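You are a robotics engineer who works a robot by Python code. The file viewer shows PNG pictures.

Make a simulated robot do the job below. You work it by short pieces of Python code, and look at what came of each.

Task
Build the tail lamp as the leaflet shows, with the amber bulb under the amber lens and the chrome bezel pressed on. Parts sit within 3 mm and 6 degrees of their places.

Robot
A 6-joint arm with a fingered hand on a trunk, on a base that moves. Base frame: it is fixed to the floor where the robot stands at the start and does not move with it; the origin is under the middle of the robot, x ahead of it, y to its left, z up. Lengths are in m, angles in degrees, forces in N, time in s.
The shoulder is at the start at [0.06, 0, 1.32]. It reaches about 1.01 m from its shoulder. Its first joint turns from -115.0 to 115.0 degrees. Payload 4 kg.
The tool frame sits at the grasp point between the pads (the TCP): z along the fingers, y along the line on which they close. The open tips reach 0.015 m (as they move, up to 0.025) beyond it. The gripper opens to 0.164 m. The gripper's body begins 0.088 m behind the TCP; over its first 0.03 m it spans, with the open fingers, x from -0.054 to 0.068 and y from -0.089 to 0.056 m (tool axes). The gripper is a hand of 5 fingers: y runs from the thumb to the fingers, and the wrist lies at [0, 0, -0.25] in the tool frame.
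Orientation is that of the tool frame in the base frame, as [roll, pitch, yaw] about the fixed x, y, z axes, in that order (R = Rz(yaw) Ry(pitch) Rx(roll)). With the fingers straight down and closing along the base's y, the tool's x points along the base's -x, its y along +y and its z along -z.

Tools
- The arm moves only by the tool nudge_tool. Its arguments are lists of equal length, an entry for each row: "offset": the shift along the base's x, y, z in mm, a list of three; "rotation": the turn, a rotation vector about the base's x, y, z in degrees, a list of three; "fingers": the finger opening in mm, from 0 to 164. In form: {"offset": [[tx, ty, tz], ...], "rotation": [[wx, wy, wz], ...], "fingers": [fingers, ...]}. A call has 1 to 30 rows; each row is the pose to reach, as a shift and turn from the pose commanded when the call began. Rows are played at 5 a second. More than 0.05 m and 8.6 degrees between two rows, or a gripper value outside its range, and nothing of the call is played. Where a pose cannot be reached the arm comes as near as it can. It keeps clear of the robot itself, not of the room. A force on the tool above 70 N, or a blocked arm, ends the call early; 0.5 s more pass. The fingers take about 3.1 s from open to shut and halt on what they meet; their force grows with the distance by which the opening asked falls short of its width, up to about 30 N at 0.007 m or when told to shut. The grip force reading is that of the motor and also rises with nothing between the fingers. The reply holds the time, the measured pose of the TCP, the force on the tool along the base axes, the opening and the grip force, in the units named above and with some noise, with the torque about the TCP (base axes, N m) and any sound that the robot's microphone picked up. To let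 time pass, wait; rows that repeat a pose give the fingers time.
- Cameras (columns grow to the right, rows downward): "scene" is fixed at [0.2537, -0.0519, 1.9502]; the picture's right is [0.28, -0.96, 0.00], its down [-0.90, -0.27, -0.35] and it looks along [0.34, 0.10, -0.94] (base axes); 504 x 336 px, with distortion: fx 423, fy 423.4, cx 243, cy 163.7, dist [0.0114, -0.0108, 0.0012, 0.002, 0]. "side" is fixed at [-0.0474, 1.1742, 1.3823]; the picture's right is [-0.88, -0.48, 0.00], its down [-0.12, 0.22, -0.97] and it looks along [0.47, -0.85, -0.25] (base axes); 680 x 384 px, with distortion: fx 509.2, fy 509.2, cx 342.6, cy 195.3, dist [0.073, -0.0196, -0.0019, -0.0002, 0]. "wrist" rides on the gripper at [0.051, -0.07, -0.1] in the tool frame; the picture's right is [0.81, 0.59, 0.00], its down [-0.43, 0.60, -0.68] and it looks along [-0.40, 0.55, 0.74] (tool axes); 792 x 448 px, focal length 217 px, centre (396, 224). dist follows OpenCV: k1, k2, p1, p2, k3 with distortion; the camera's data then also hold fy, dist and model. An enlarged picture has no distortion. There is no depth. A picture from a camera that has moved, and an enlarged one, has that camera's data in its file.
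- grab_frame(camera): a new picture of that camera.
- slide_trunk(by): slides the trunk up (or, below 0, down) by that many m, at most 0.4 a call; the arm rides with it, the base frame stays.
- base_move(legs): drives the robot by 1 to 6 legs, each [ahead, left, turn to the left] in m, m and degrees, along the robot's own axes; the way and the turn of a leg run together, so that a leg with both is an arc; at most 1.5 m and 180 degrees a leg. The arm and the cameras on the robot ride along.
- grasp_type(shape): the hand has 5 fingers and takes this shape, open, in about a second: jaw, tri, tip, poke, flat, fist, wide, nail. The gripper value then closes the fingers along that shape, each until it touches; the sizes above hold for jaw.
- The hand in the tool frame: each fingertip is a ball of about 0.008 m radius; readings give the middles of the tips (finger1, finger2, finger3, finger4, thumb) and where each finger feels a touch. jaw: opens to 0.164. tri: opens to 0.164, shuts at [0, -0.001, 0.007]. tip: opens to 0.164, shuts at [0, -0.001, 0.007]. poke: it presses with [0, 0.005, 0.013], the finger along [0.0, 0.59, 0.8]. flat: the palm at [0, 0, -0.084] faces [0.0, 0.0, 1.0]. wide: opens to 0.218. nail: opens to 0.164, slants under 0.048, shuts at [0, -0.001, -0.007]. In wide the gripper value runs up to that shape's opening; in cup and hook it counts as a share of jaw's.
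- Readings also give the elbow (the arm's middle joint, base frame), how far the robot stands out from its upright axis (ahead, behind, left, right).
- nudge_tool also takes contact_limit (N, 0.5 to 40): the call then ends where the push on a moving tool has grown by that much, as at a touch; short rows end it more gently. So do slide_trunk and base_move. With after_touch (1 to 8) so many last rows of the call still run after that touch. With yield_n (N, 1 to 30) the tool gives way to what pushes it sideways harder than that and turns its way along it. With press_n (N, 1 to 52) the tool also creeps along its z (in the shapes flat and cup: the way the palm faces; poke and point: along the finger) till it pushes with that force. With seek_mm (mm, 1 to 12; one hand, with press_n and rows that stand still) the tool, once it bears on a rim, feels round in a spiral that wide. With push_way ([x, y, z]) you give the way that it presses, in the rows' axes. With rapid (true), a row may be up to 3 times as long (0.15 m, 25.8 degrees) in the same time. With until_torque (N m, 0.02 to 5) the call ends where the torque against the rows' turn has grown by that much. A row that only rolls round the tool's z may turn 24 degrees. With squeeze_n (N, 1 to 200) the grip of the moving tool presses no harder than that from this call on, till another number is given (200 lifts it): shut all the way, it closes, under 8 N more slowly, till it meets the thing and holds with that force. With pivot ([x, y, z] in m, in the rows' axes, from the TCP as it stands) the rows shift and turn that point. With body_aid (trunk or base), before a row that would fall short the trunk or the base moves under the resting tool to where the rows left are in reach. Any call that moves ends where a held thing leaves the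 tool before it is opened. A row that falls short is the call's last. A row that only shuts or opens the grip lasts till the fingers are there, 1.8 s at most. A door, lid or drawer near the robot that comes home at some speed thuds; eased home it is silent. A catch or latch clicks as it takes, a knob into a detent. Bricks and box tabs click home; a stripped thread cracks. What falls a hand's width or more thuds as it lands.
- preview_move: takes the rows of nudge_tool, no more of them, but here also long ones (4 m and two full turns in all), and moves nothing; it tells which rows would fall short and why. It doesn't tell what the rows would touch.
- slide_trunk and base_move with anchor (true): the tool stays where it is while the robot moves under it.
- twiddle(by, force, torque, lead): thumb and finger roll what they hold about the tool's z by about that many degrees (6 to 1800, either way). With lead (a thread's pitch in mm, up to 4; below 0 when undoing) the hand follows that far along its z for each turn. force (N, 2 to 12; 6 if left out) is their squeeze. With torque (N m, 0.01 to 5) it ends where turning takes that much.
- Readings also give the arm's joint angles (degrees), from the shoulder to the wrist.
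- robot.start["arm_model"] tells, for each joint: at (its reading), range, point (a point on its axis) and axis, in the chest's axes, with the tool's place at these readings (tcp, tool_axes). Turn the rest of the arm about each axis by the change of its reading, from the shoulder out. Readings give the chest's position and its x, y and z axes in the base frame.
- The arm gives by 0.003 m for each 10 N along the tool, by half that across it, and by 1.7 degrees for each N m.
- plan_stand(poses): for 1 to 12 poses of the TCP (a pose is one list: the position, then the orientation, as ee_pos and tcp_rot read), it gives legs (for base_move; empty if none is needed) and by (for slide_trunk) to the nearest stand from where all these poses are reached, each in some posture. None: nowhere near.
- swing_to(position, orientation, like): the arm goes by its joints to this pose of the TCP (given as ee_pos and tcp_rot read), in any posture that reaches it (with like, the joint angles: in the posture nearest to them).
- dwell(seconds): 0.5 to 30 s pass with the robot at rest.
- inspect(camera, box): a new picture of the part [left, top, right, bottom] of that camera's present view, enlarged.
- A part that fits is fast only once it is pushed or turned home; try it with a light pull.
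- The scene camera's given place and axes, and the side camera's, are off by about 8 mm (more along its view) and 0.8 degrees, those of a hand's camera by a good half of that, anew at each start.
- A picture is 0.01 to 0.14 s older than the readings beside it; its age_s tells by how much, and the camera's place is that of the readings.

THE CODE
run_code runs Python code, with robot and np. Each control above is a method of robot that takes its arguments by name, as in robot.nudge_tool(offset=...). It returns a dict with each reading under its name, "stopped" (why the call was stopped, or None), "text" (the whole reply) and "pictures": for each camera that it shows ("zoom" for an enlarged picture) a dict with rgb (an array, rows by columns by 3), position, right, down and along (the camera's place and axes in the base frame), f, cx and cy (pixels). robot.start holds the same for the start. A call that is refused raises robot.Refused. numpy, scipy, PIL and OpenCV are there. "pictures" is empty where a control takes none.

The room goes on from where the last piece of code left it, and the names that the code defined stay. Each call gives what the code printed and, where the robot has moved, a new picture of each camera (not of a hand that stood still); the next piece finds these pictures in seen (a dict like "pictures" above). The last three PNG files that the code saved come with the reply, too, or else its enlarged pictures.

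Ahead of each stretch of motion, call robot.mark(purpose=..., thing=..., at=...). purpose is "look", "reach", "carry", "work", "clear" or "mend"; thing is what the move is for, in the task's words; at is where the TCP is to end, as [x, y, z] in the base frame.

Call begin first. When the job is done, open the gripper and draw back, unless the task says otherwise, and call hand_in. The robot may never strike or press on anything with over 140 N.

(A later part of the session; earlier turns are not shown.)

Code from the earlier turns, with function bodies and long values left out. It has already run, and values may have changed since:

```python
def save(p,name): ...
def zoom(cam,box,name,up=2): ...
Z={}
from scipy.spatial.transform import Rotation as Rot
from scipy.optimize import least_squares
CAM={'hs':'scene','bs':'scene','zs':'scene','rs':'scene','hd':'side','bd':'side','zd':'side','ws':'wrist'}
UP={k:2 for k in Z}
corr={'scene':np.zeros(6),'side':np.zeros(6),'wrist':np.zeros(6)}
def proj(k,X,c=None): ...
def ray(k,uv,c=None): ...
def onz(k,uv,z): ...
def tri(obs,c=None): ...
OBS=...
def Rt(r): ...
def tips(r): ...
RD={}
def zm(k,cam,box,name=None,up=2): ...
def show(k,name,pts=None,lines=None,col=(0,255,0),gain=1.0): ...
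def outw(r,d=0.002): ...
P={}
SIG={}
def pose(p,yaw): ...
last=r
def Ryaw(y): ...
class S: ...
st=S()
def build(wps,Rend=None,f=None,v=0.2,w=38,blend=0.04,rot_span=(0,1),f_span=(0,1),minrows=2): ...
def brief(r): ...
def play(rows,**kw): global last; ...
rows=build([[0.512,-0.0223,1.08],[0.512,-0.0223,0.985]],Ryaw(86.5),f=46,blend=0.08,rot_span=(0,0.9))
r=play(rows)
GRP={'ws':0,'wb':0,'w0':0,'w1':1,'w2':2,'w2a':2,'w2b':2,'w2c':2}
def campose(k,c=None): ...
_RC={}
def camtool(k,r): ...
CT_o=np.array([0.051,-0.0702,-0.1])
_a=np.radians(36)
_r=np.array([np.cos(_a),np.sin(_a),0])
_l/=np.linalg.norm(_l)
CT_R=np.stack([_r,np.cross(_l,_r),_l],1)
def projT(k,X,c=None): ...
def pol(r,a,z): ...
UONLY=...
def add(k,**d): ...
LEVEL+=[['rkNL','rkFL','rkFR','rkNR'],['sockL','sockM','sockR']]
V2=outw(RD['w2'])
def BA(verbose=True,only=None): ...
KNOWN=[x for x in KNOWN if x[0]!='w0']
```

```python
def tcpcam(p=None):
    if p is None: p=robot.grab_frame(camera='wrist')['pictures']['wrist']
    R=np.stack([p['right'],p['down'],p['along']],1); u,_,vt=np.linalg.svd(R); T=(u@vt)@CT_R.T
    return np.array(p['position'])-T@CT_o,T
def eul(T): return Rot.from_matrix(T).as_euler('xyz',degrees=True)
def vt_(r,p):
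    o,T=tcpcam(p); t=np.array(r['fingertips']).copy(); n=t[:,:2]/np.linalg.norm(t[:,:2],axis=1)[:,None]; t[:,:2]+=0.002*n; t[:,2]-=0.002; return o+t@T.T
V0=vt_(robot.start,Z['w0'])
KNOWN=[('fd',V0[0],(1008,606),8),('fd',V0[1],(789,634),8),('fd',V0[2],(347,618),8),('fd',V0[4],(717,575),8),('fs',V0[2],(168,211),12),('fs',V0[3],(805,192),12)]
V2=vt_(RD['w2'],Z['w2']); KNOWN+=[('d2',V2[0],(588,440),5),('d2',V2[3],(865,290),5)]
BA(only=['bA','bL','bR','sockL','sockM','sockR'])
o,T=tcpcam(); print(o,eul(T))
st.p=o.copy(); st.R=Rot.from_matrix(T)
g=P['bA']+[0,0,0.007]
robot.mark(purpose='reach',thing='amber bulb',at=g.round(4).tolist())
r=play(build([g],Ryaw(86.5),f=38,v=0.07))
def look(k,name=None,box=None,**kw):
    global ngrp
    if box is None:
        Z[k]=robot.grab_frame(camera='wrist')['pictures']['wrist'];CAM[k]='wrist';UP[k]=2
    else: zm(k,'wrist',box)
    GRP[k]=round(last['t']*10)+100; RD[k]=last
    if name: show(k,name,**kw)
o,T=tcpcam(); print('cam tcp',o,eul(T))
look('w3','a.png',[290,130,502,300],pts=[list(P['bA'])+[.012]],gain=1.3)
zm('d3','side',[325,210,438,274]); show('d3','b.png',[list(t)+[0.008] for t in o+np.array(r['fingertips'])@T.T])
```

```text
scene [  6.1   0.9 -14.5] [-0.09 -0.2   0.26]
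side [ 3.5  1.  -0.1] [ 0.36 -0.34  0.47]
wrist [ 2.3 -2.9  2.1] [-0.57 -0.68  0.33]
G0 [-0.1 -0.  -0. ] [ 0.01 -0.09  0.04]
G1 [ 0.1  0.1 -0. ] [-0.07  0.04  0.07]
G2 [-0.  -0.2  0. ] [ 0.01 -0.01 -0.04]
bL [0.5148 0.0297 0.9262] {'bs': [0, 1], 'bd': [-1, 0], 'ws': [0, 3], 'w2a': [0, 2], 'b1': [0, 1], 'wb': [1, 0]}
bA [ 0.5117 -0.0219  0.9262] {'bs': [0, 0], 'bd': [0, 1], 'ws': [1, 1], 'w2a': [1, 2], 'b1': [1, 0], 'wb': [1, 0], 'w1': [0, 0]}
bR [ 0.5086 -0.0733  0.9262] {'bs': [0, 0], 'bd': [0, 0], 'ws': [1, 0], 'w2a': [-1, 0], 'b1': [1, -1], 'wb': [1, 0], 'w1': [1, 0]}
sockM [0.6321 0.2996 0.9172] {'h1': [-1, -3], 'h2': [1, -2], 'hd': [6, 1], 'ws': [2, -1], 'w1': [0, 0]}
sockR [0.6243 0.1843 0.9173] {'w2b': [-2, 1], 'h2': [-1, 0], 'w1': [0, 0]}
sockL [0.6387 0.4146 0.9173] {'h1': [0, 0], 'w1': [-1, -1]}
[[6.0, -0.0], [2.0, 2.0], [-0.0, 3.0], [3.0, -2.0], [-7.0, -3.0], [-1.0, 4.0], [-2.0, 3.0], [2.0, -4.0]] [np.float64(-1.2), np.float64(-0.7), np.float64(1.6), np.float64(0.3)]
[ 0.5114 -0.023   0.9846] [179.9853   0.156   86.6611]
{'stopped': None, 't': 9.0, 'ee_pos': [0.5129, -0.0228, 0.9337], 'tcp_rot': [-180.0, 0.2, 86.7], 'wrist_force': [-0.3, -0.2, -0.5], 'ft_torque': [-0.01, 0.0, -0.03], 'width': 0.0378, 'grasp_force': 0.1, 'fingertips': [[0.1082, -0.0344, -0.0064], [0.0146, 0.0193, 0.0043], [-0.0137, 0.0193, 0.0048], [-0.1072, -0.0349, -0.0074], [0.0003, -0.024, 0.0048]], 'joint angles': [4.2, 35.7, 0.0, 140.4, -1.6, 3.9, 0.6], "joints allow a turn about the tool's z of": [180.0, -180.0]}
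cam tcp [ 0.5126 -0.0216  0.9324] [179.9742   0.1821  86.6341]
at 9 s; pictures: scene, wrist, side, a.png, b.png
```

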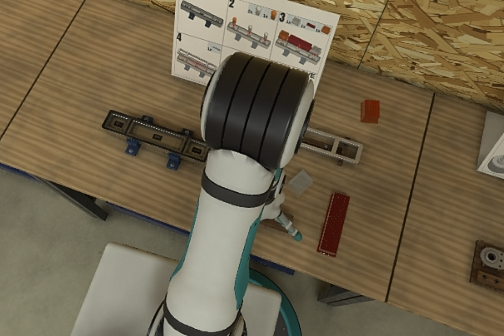

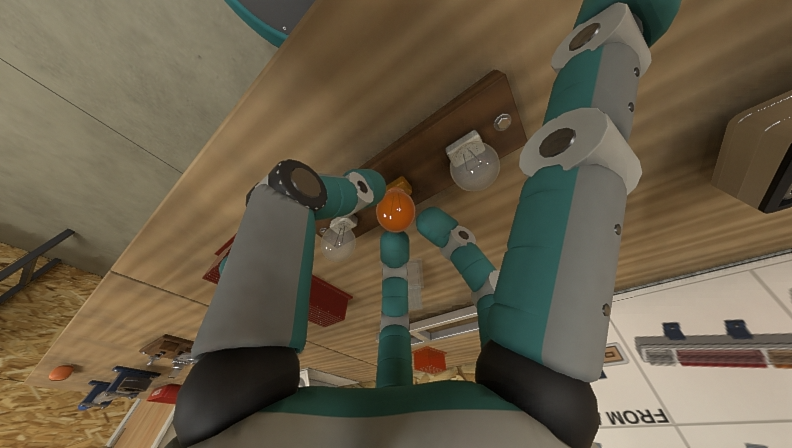

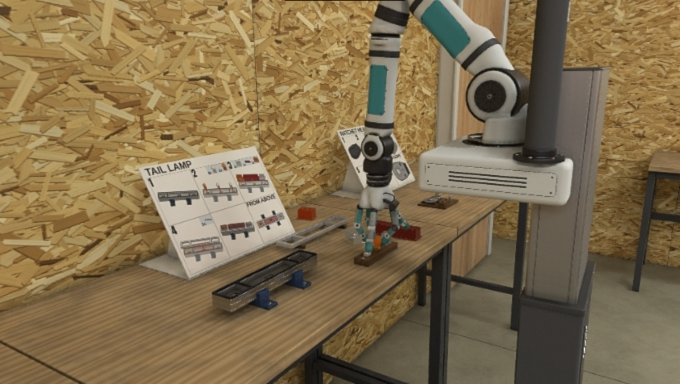

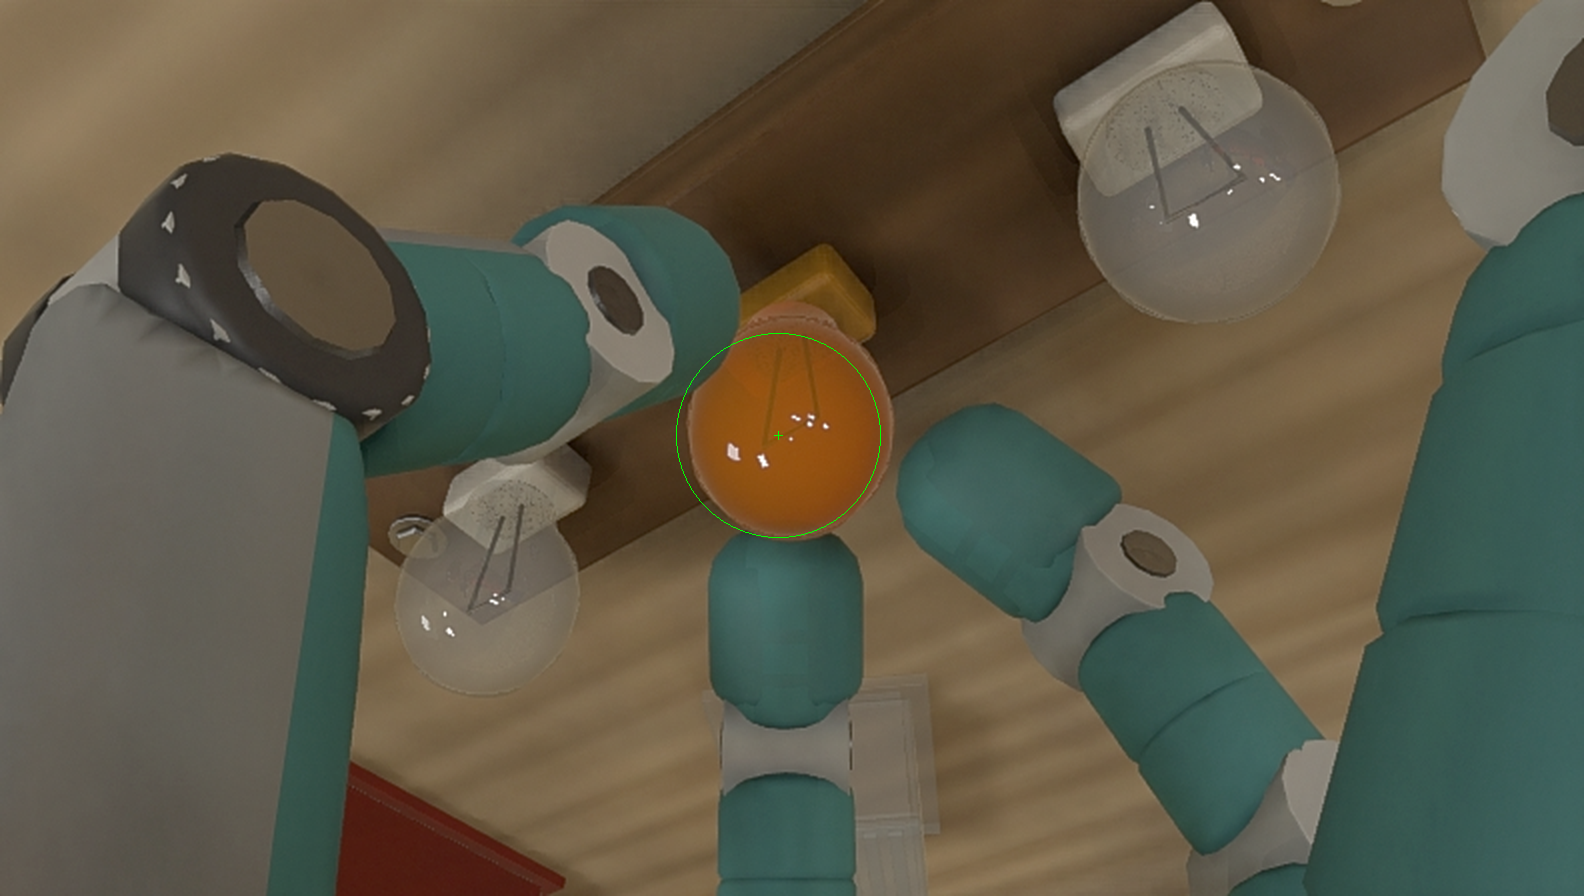

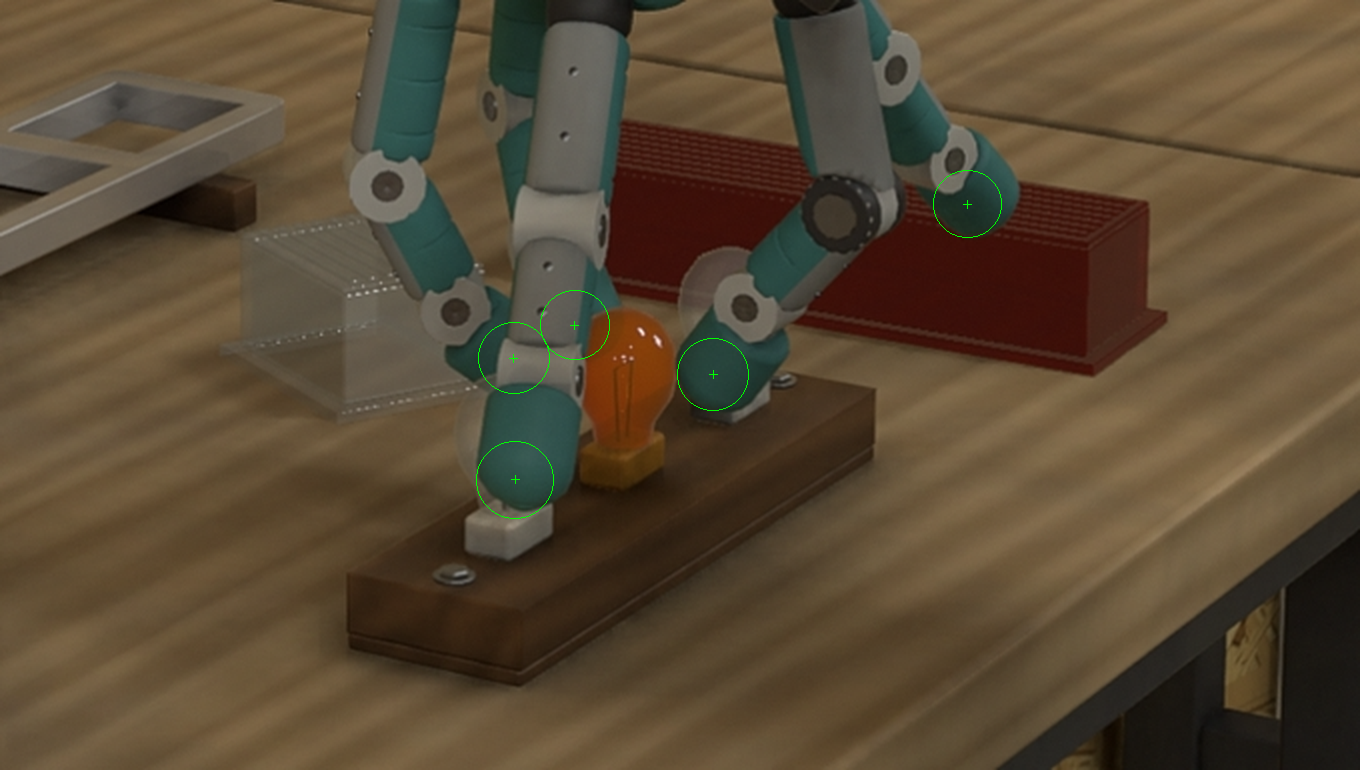

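```python
r=play(dict(offset=[[0,0,-1.2]]*3,rotation=[[0,0,0]]*3,fingers=[26,0,0]),squeeze_n=14); print(r['text'])
look('w4','a.png',[290,130,502,300],gain=1.3)
zm('d4','side',[325,210,438,274]); show('d4','b.png')
o,T=tcpcam(); print('cam tcp',o,eul(T))
```

```text
{'stopped': None, 't': 10.5, 'ee_pos': [0.5126, -0.0231, 0.9319], 'tcp_rot': [180.0, 0.2, 86.7], 'wrist_force': [-0.3, -0.2, -0.3], 'mean force': [0.02, 0.3, 0.61], 'ft_torque': [0.03, 0.0, -0.02], 'width': 0.0211, 'grasp_force': 9.9, 'fingertips': [[0.1068, -0.0331, -0.0048], [0.0101, 0.0138, 0.0074], [-0.0109, 0.0143, 0.0051], [-0.1061, -0.0342, -0.0054], [-0.0004, -0.0179, 0.0061]], 'touch': [None, [0.0056, 0.0105, 0.0084], [-0.0058, 0.0097, 0.0069], None, [0.0009, -0.0127, 0.0074]], 'joint angles': [4.3, 35.8, 0.0, 140.3, -1.5, 3.9, 0.5], "joints allow a turn about the tool's z of": [180.0, -180.0]}
t: 10.5
ee_pos: [0.5126, -0.0231, 0.9319]
tcp_rot: [180.0, 0.2, 86.7]
wrist_force: [-0.3, -0.2, -0.3]
mean force: [0.02, 0.3, 0.61]
ft_torque: [0.03, 0.0, -0.02]
width: 0.0211
grasp_force: 9.9
shape: tri
fingertips: [[0.1068, -0.0331, -0.0048], [0.0101, 0.0138, 0.0074], [-0.0109, 0.0143, 0.0051], [-0.1061, -0.0342, -0.0054], [-0.0004, -0.0179, 0.0061]]
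touch: [-, [0.0056, 0.0105, 0.0084], [-0.0058, 0.0097, 0.0069], -, [0.0009, -0.0127, 0.0074]]
joint angles: [4.3, 35.8, 0.0, 140.3, -1.5, 3.9, 0.5]
elbow: [0.4455, -0.0185, 1.5815]
joints allow a turn about the tool's z of: [180.0, -180.0]
trunk travel left (down, up): [-0.848, 0.142]
robot x, y, heading: [0.1495, -0.0027, 0.0]
stands out: [0.422, 0.331, 0.308, 0.308]
chest position: [0.1486, 0.0014, 1.3196]
chest axes: [[1.0, -0.0014, -0.0012], [0.0014, 1.0, -0.0008], [0.0012, 0.0008, 1.0]]
cam tcp [ 0.5135 -0.0218  0.9321] [-179.9349    0.0963   86.6326]
at 10 s; pictures: scene, wrist, side, a.png, b.png
```

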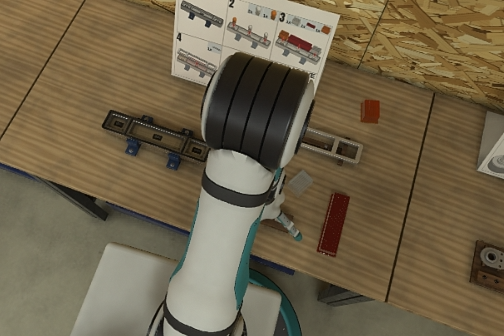

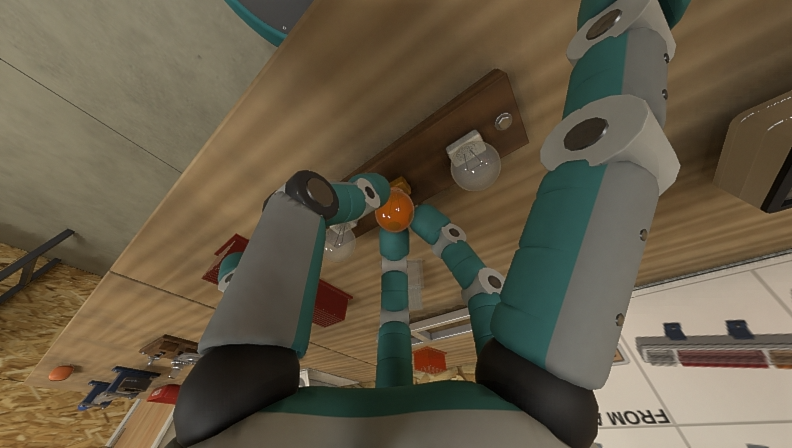

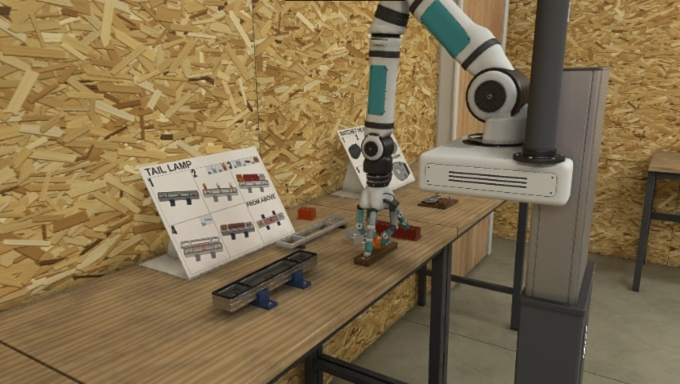

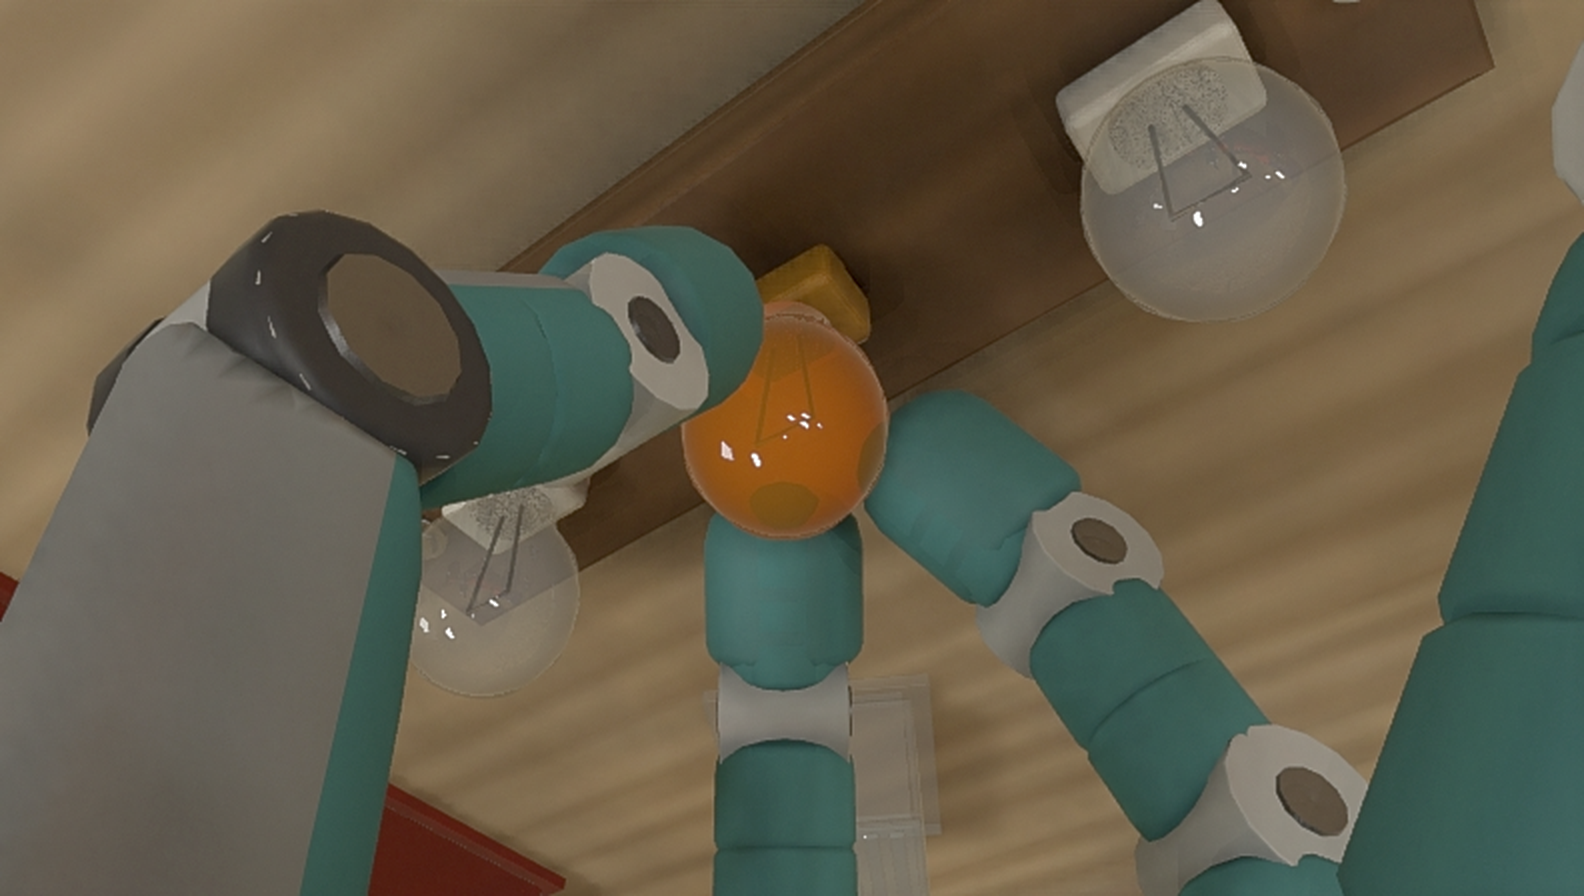

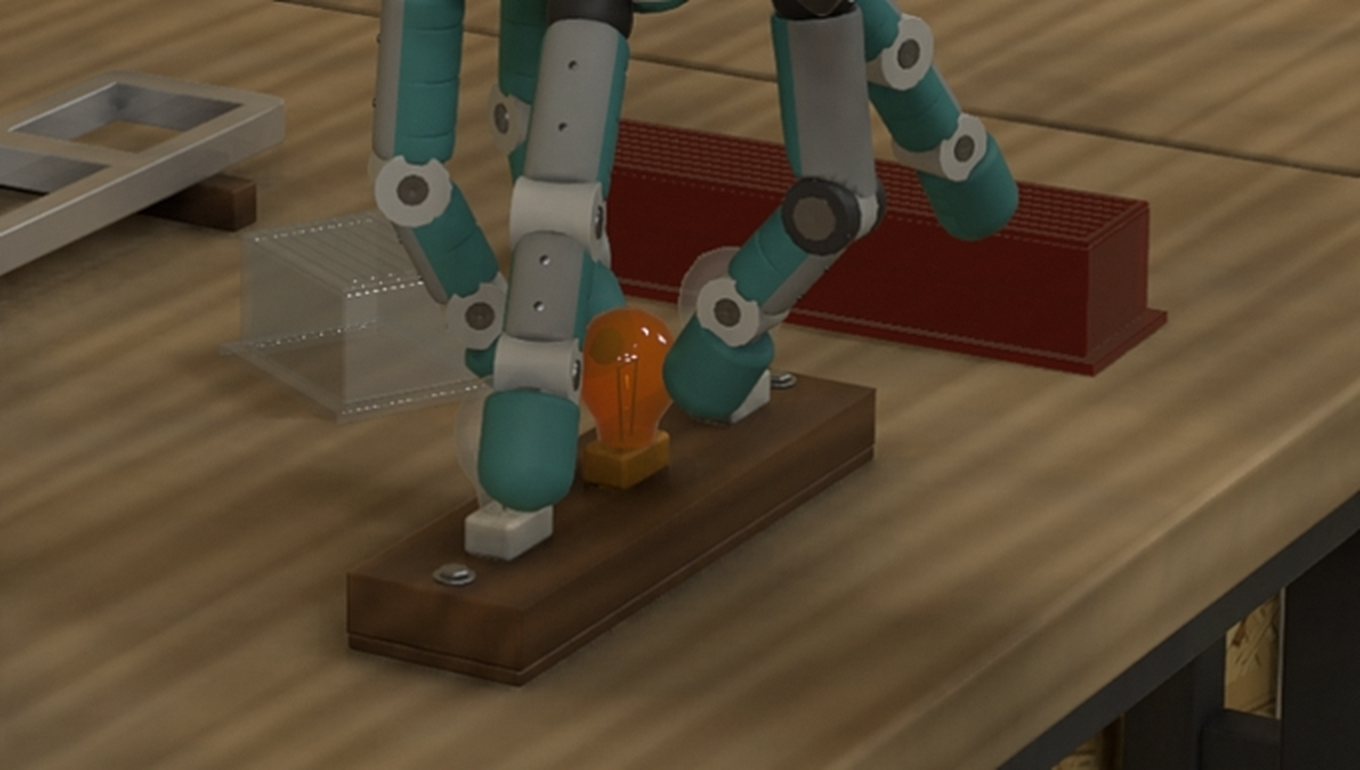

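```python
s=P['sockL']
robot.mark(purpose='carry',thing='amber bulb',at=[round(s[0],4),round(s[1],4),0.951])
p0=st.p.copy()
r=play(build([p0+[0,0,0.024]],v=0.05))
if not r['stopped'] and r['width']>0.017:
    r=play(build([[p0[0],p0[1],1.02],[s[0],s[1],1.02],[s[0],s[1],0.982]],v=0.2,blend=[0.05,0.035]))
look('w5','a.png',[290,110,502,280],gain=1.5,pts=[P[n] for n in P])
zm('d5','side',[185,235,298,299]); show('d5','b.png',gain=1.4)
o,T=tcpcam(); print('cam tcp',o,eul(T),st.p)
```

```text
{'stopped': None, 't': 11.6, 'ee_pos': [0.5133, -0.0208, 0.9569], 'tcp_rot': [179.9, 0.2, 86.7], 'wrist_force': [0.4, -0.1, 0.7], 'ft_torque': [-0.01, -0.02, 0.02], 'width': 0.0207, 'grasp_force': 10.0, 'fingertips': [[0.0897, -0.0283, 0.0045], [0.0105, 0.014, 0.0067], [-0.0105, 0.0145, 0.0057], [-0.0895, -0.0292, 0.0046], [-0.0004, -0.0179, 0.0061]], 'touch': [None, [0.0072, 0.0097, 0.0078], [-0.0056, 0.0098, 0.0063], None, [-0.0001, -0.0126, 0.007]], 'joint angles': [4.1, 30.8, 0.0, 142.0, -0.9, 7.1, 0.2], "joints allow a turn about the tool's z of": [180.0, -170.0]}
{'stopped': None, 't': 15.4, 'ee_pos': [0.6386, 0.4158, 0.9832], 'tcp_rot': [180.0, 0.2, 86.7], 'wrist_force': [-0.5, -0.2, -0.9], 'ft_torque': [-0.01, -0.04, 0.02], 'width': 0.0213, 'grasp_force': 9.8, 'fingertips': [[0.0887, -0.0288, 0.0046], [0.0106, 0.0143, 0.0064], [-0.0105, 0.0145, 0.0057], [-0.0886, -0.0287, 0.0046], [-0.0004, -0.0179, 0.0061]], 'touch': [None, [0.0066, 0.01, 0.0083], [-0.0064, 0.0091, 0.0069], None, [0.0016, -0.012, 0.008]], 'joint angles': [-44.0, 51.1, 0.0, 87.3, -0.2, 41.6, 47.4], "joints allow a turn about the tool's z of": [120.0, -220.0]}
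cam tcp [0.6386 0.4173 0.9824] [-179.9383    0.1502   86.65  ] [0.6387 0.4146 0.982 ]
at 15 s; pictures: scene, wrist, side, a.png, b.png
```

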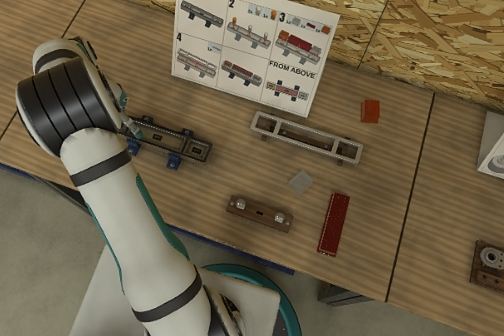

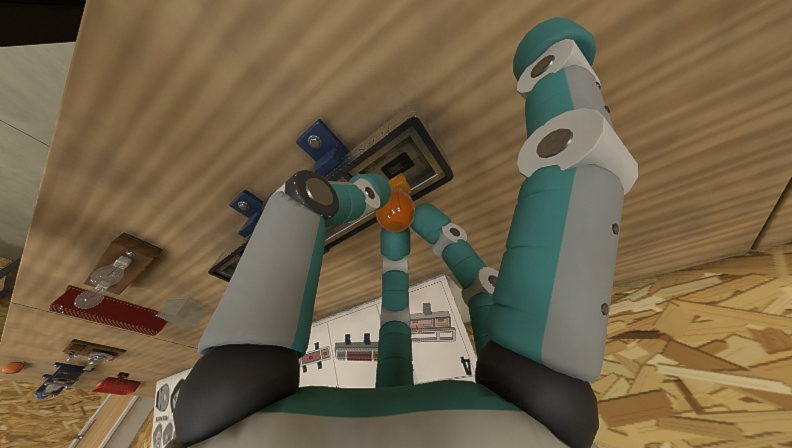

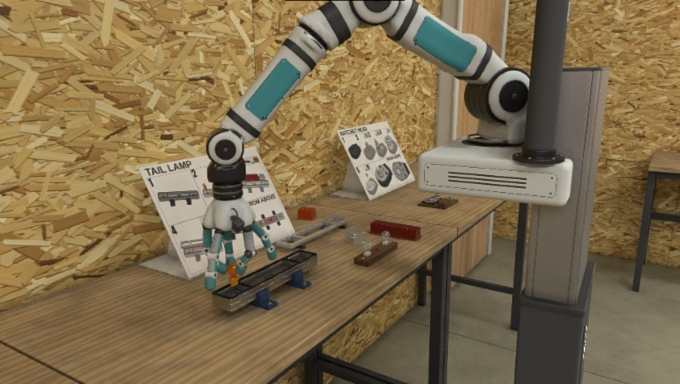

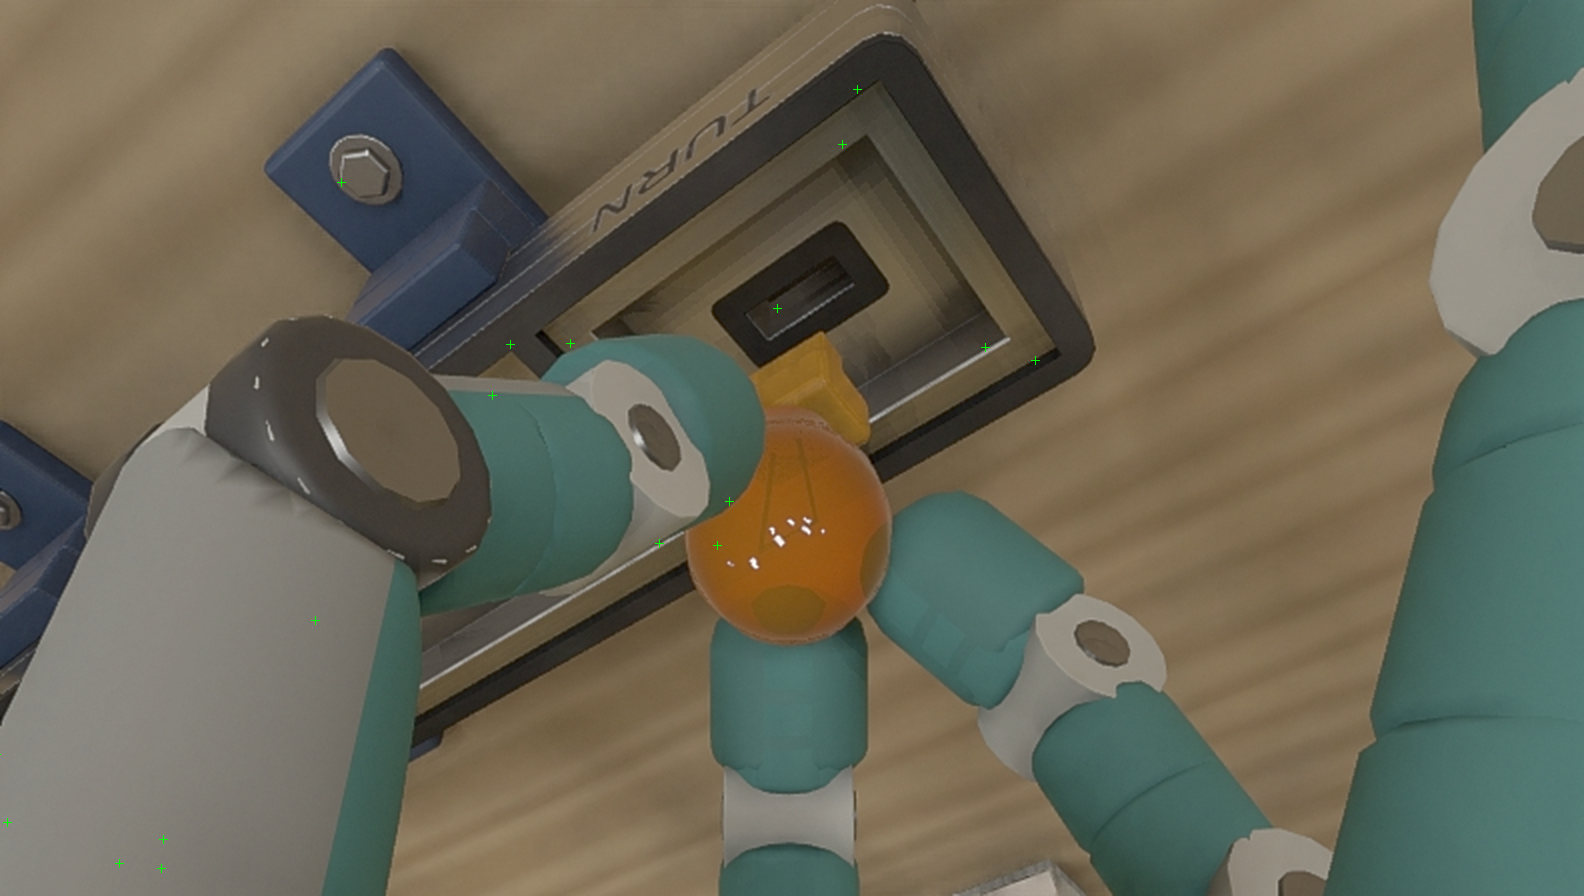

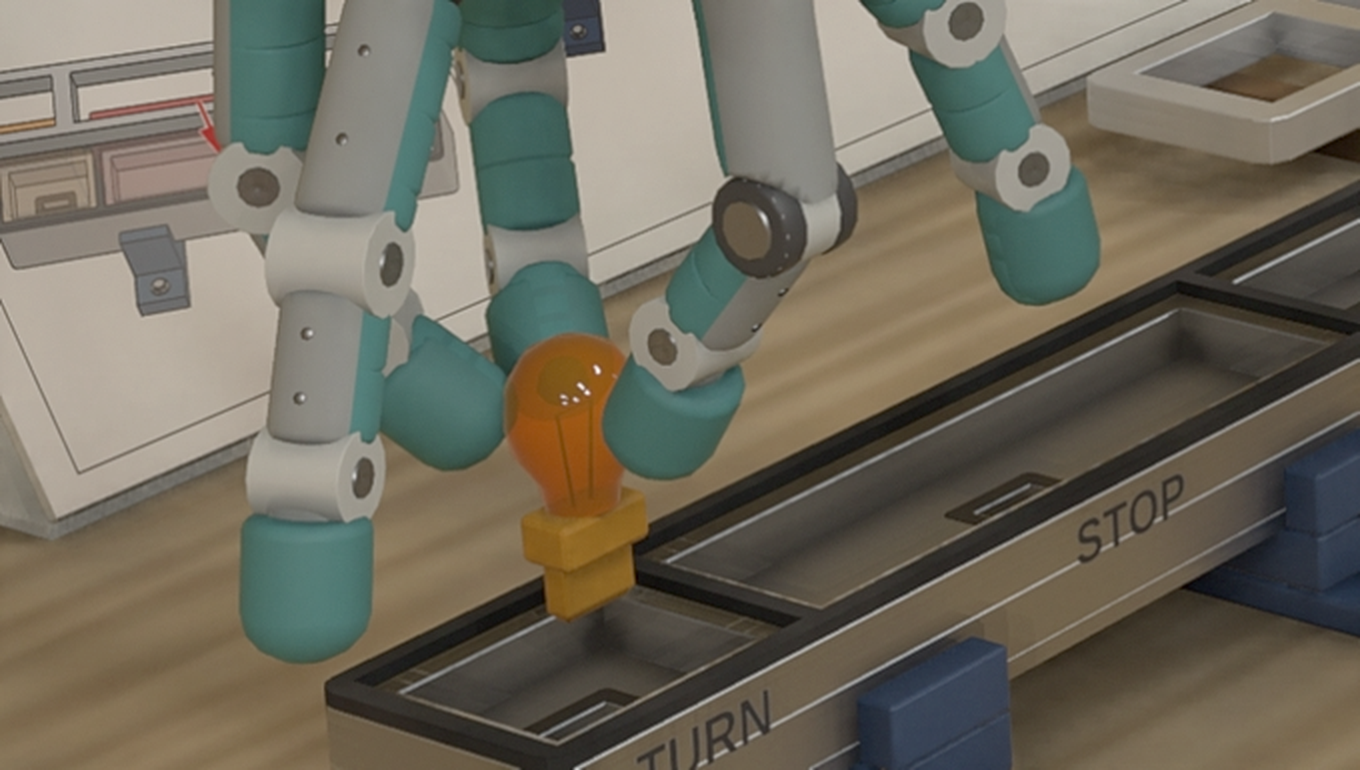

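```python
look('w5z','a.png',[370,145,440,235],gain=1.8)
zm('d5z','side',[205,255,261,311],up=3); show('d5z','b.png',gain=1.6)
zm('bdz','side',[345,222,405,262],up=2); show('bdz','c.png',gain=1.3)
```

```text
at 15 s; pictures: a.png, c.png
```

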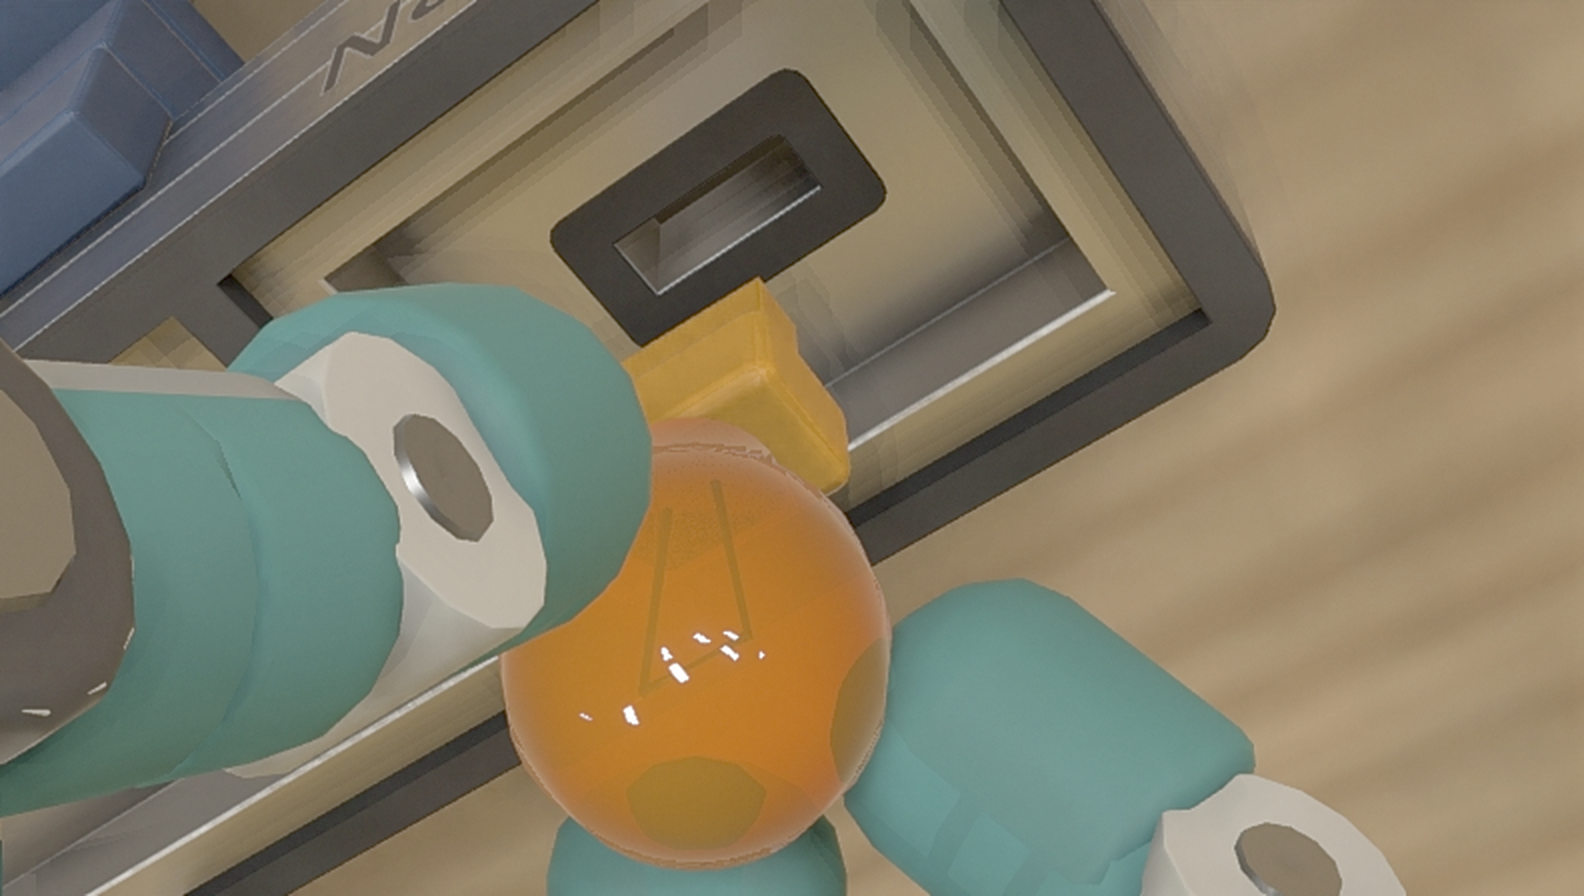

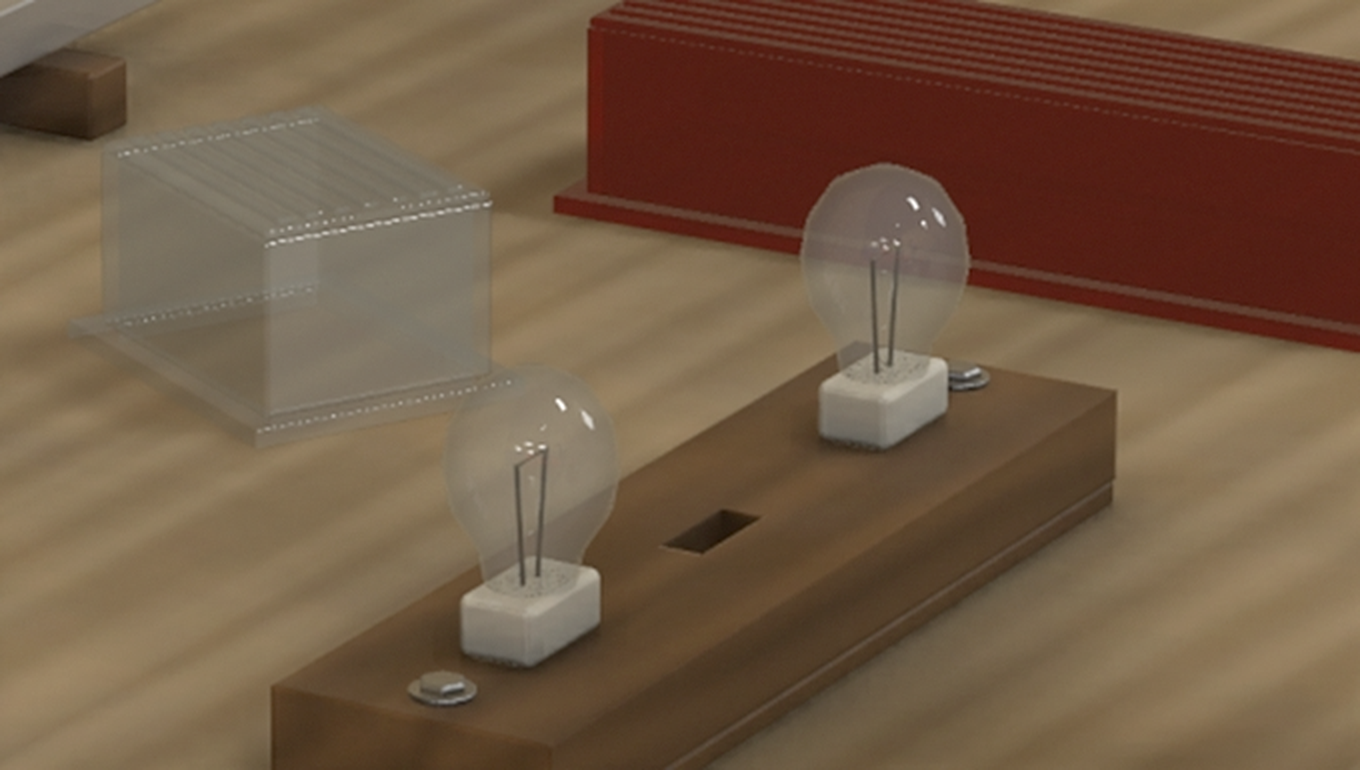

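```python
UP['d5z']=2; show('d5z','b.png',gain=1.6)
add('w3',bL=(1208,191),bA=(791,436),bR=(488,602))
add('w4',bL=(1213,188),rkFL=(1493,66))
add('w5',boltL=(364,174),g1NL=(882,80),g1FL=(1060,353),p1FL=(1010,339),p1NL=(867,134),g1NR=(535,334),p1NR=(593,333),sockL=(800,298))
add('w5z',g1FL=(1211,321),p1FL=(1115,292),g1NR=(218,285),p1NR=(325,281),sockL=(718,215))
add('d5',p1FL=(401,692),g1FL=(356,684),g1FR=(634,557),g1NR=(803,618),p2FL=(682,560),p2NL=(824,609),p2FR=(1178,309),p2NR=(1331,342),g2FR=(1180,281),sockM=(1003,498))
SIG.update(w3=3,w4=3,w5=3,w5z=5)
import inspect as _i
GS=[0.001]
def BA(verbose=True,only=None):
    names=[n for n in OBS if len(OBS[n])>1]
    for g in set(GRP[k] for n in names for k in OBS[n] if k in GRP): corr.setdefault('G%s'%g,np.zeros(6))
    cams=list(corr); nc=len(cams)
    x0=np.concatenate([corr[c] for c in cams]+[P[n] if n in P else tri(OBS[n]) for n in names])
    idx={n:i for i,n in enumerate(names)}
    VO={k:([idx[n] for n in names if k in OBS[n]],np.array([OBS[n][k] for n in names if k in OBS[n]],float)) for k in Z if any(k in OBS[n] for n in names)}
    def f(x):
        c={cn:x[6*i:6*i+6] for i,cn in enumerate(cams)}; p=x[6*nc:].reshape(-1,3); res=[]
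        for cn in cams:
            if cn[0]=='G': res+=[c[cn][:3]/GS[0],c[cn][3:]/np.radians(.08)]; continue
            s=0.55 if cn=='wrist' else 1
            res+=[c[cn][:3]/(np.array([.005,.005,.008])*s),c[cn][3:]/(np.radians(.5)*s)]
        for k,(ii,uv) in VO.items(): res.append(((proj(k,p[ii],c)-uv)/SIG.get(k,2.0)).ravel())
        for k,X,uv,s in KNOWN: res.append((proj(k,X,c)-uv)/s)
        for k,X,u,s in UONLY: res.append([(projT(k,X,c)[0]-u)/s])
        for L in LEVEL:
            z=np.array([p[idx[n],2] for n in L if n in idx]); res.append((z-z.mean())/0.0003)
        return np.concatenate(res)
    s=least_squares(f,x0,x_scale=0.001,loss='soft_l1',f_scale=2,max_nfev=25); x=s.x
    corr.update({cn:x[6*i:6*i+6] for i,cn in enumerate(cams)}); P.update({n:x[6*nc+3*i:6*nc+3*i+3] for n,i in idx.items()})
    if verbose:
        for cn in cams: print(cn,np.round(corr[cn][:3]*1000,1),np.round(np.degrees(corr[cn][3:]),2))
        for n in names:
            if only is None or n in only: print(n,P[n],{k:np.round(proj(k,P[n])-uv).astype(int).tolist() for k,uv in OBS[n].items()})
        print([np.round(proj(k,X)-uv).tolist() for k,X,uv,s in KNOWN],[round(projT(k,X)[0]-u,1) for k,X,u,s in UONLY])
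BA(only=['bL','bA','bR','sockL','sockM','sockR','g1FL','p1FL','g1NR','p1NR','boltL','rkFL'])
def tcpfit(k):
    o,R=campose(k); d=corr['wrist']; Rc=CT_R@Rot.from_rotvec(d[3:]).as_matrix(); oc=CT_o+CT_R@d[:3]; T=R@Rc.T; return o-T@oc,T
for k in ['ws','w1','w2','w3','w4','w5']:
    o,T=tcpfit(k); print(k,o,eul(T),RD.get(k,{}).get('ee_pos'))
zs=P['sockL'][2]
print('slot',[onz('w5z',uv,zs) for uv in [(612,245),(782,134),(822,187),(658,296)]])
print('rack slot',[onz('bdz',uv,P['rkFL'][2]) for uv in [(661,546),(702,553),(761,516),(721,509)]])
```

```text
scene [  4.8   0.6 -17. ] [-0.05 -0.17  0.23]
side [ 3.   1.7 -5.5] [ 0.37 -0.38  0.47]
wrist [ 2.3 -2.8  1.7] [-0.59 -0.7   0.31]
G0 [-0.2 -0.1 -0.1] [ 0.   -0.04  0.04]
G1 [ 0.4  0.7 -0.2] [-0.05  0.01  0.05]
G2 [ 1.  -0.7  0.4] [ 0.    0.03 -0.03]
G205 [-0.7 -0.3 -0.1] [ 0.01 -0.   -0.01]
G254 [-0.9  0.2 -0. ] [-0.   -0.02 -0.01]
G190 [-0.2 -0.2  0.1] [ 0.01 -0.01  0.01]
boltL [0.5855 0.3663 0.8904] {'hs': [0, 0], 'hd': [0, 1], 'ws': [-3, 1], 'w1': [0, 1], 'w5': [-1, 0]}
bL [0.5154 0.0309 0.9253] {'bs': [-1, 1], 'bd': [0, 1], 'ws': [0, 3], 'w2a': [0, 1], 'b1': [-1, 2], 'wb': [2, 0], 'w3': [1, 2], 'w4': [-1, 1]}
bA [ 0.5124 -0.021   0.9255] {'bs': [0, -1], 'bd': [0, 1], 'ws': [1, 1], 'w2a': [1, 3], 'b1': [1, 0], 'wb': [1, 0], 'w1': [0, 0], 'w3': [-1, -3]}
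bR [ 0.5093 -0.0726  0.9254] {'bs': [0, 0], 'bd': [0, 0], 'ws': [1, 0], 'w2a': [-1, 0], 'b1': [1, -1], 'wb': [2, 0], 'w1': [1, 0], 'w3': [0, 0]}
sockM [0.6339 0.3019 0.9163] {'h1': [-1, -6], 'h2': [0, -5], 'hd': [2, 1], 'ws': [1, 0], 'w1': [-1, 1], 'd5': [5, 2]}
p1FL [0.6604 0.4408 0.9271] {'h1': [0, 0], 'hd': [0, 0], 'w5': [0, 0], 'w5z': [-2, 0], 'd5': [-1, 1]}
p1NR [0.6197 0.3933 0.9269] {'h1': [-1, 0], 'hd': [1, 0], 'w5': [0, 1], 'w5z': [2, 1]}
g1FL [0.6657 0.4459 0.9297] {'h1': [0, 1], 'hd': [-3, -2], 'w5': [0, 0], 'w5z': [-2, -3], 'd5': [0, 0]}
g1NR [0.6135 0.3879 0.9297] {'h1': [0, 0], 'hd': [-2, -2], 'w5': [0, 1], 'w5z': [-1, 0], 'd5': [1, 2]}
rkFL [0.5397 0.0617 0.8979] {'w2a': [0, 1], 'b1': [0, 0], 'bd': [0, -1], 'w4': [0, -1]}
sockR [0.6253 0.186  0.9164] {'w2b': [-2, 1], 'h2': [-1, 0], 'w1': [0, 0]}
sockL [0.6396 0.4171 0.9163] {'h1': [-1, 0], 'w1': [0, -1], 'w5': [0, 1], 'w5z': [0, 1]}
[[4.0, 1.0], [1.0, 3.0], [0.0, 5.0], [2.0, -0.0], [-5.0, -3.0], [-1.0, 5.0], [1.0, 0.0], [4.0, -5.0]] [np.float64(-1.0), np.float64(-0.7), np.float64(1.5), np.float64(0.4)]
ws [ 0.2805 -0.2408  1.2641] [179.9963  -0.0085 179.925 ] None
w1 [ 0.4286 -0.2412  1.2649] [-179.9067   -0.0323  179.9865] None
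w2 [ 0.5119 -0.022   0.9838] [179.9855   0.1543  86.7003] [0.5133, -0.0235, 0.9836]
w3 [ 0.5124 -0.0217  0.9322] [179.9772   0.176   86.6206] [0.5129, -0.0228, 0.9337]
w4 [ 0.5128 -0.0221  0.9319] [-179.9231    0.0985   86.6361] [0.5126, -0.0231, 0.9319]
w5 [0.6381 0.4165 0.9825] [-179.926     0.1739   86.644 ] [0.6386, 0.4158, 0.9832]
slot [array([0.636 , 0.4086, 0.9163]), array([0.6374, 0.4258, 0.9163]), array([0.6431, 0.4254, 0.9163]), array([0.6422, 0.4084, 0.9163])]
rack slot [array([ 0.5164, -0.0122,  0.8979]), array([ 0.51  , -0.0123,  0.8979]), array([ 0.5091, -0.03  ,  0.8979]), array([ 0.5154, -0.03  ,  0.8979])]
at 15 s; pictures: b.png
```

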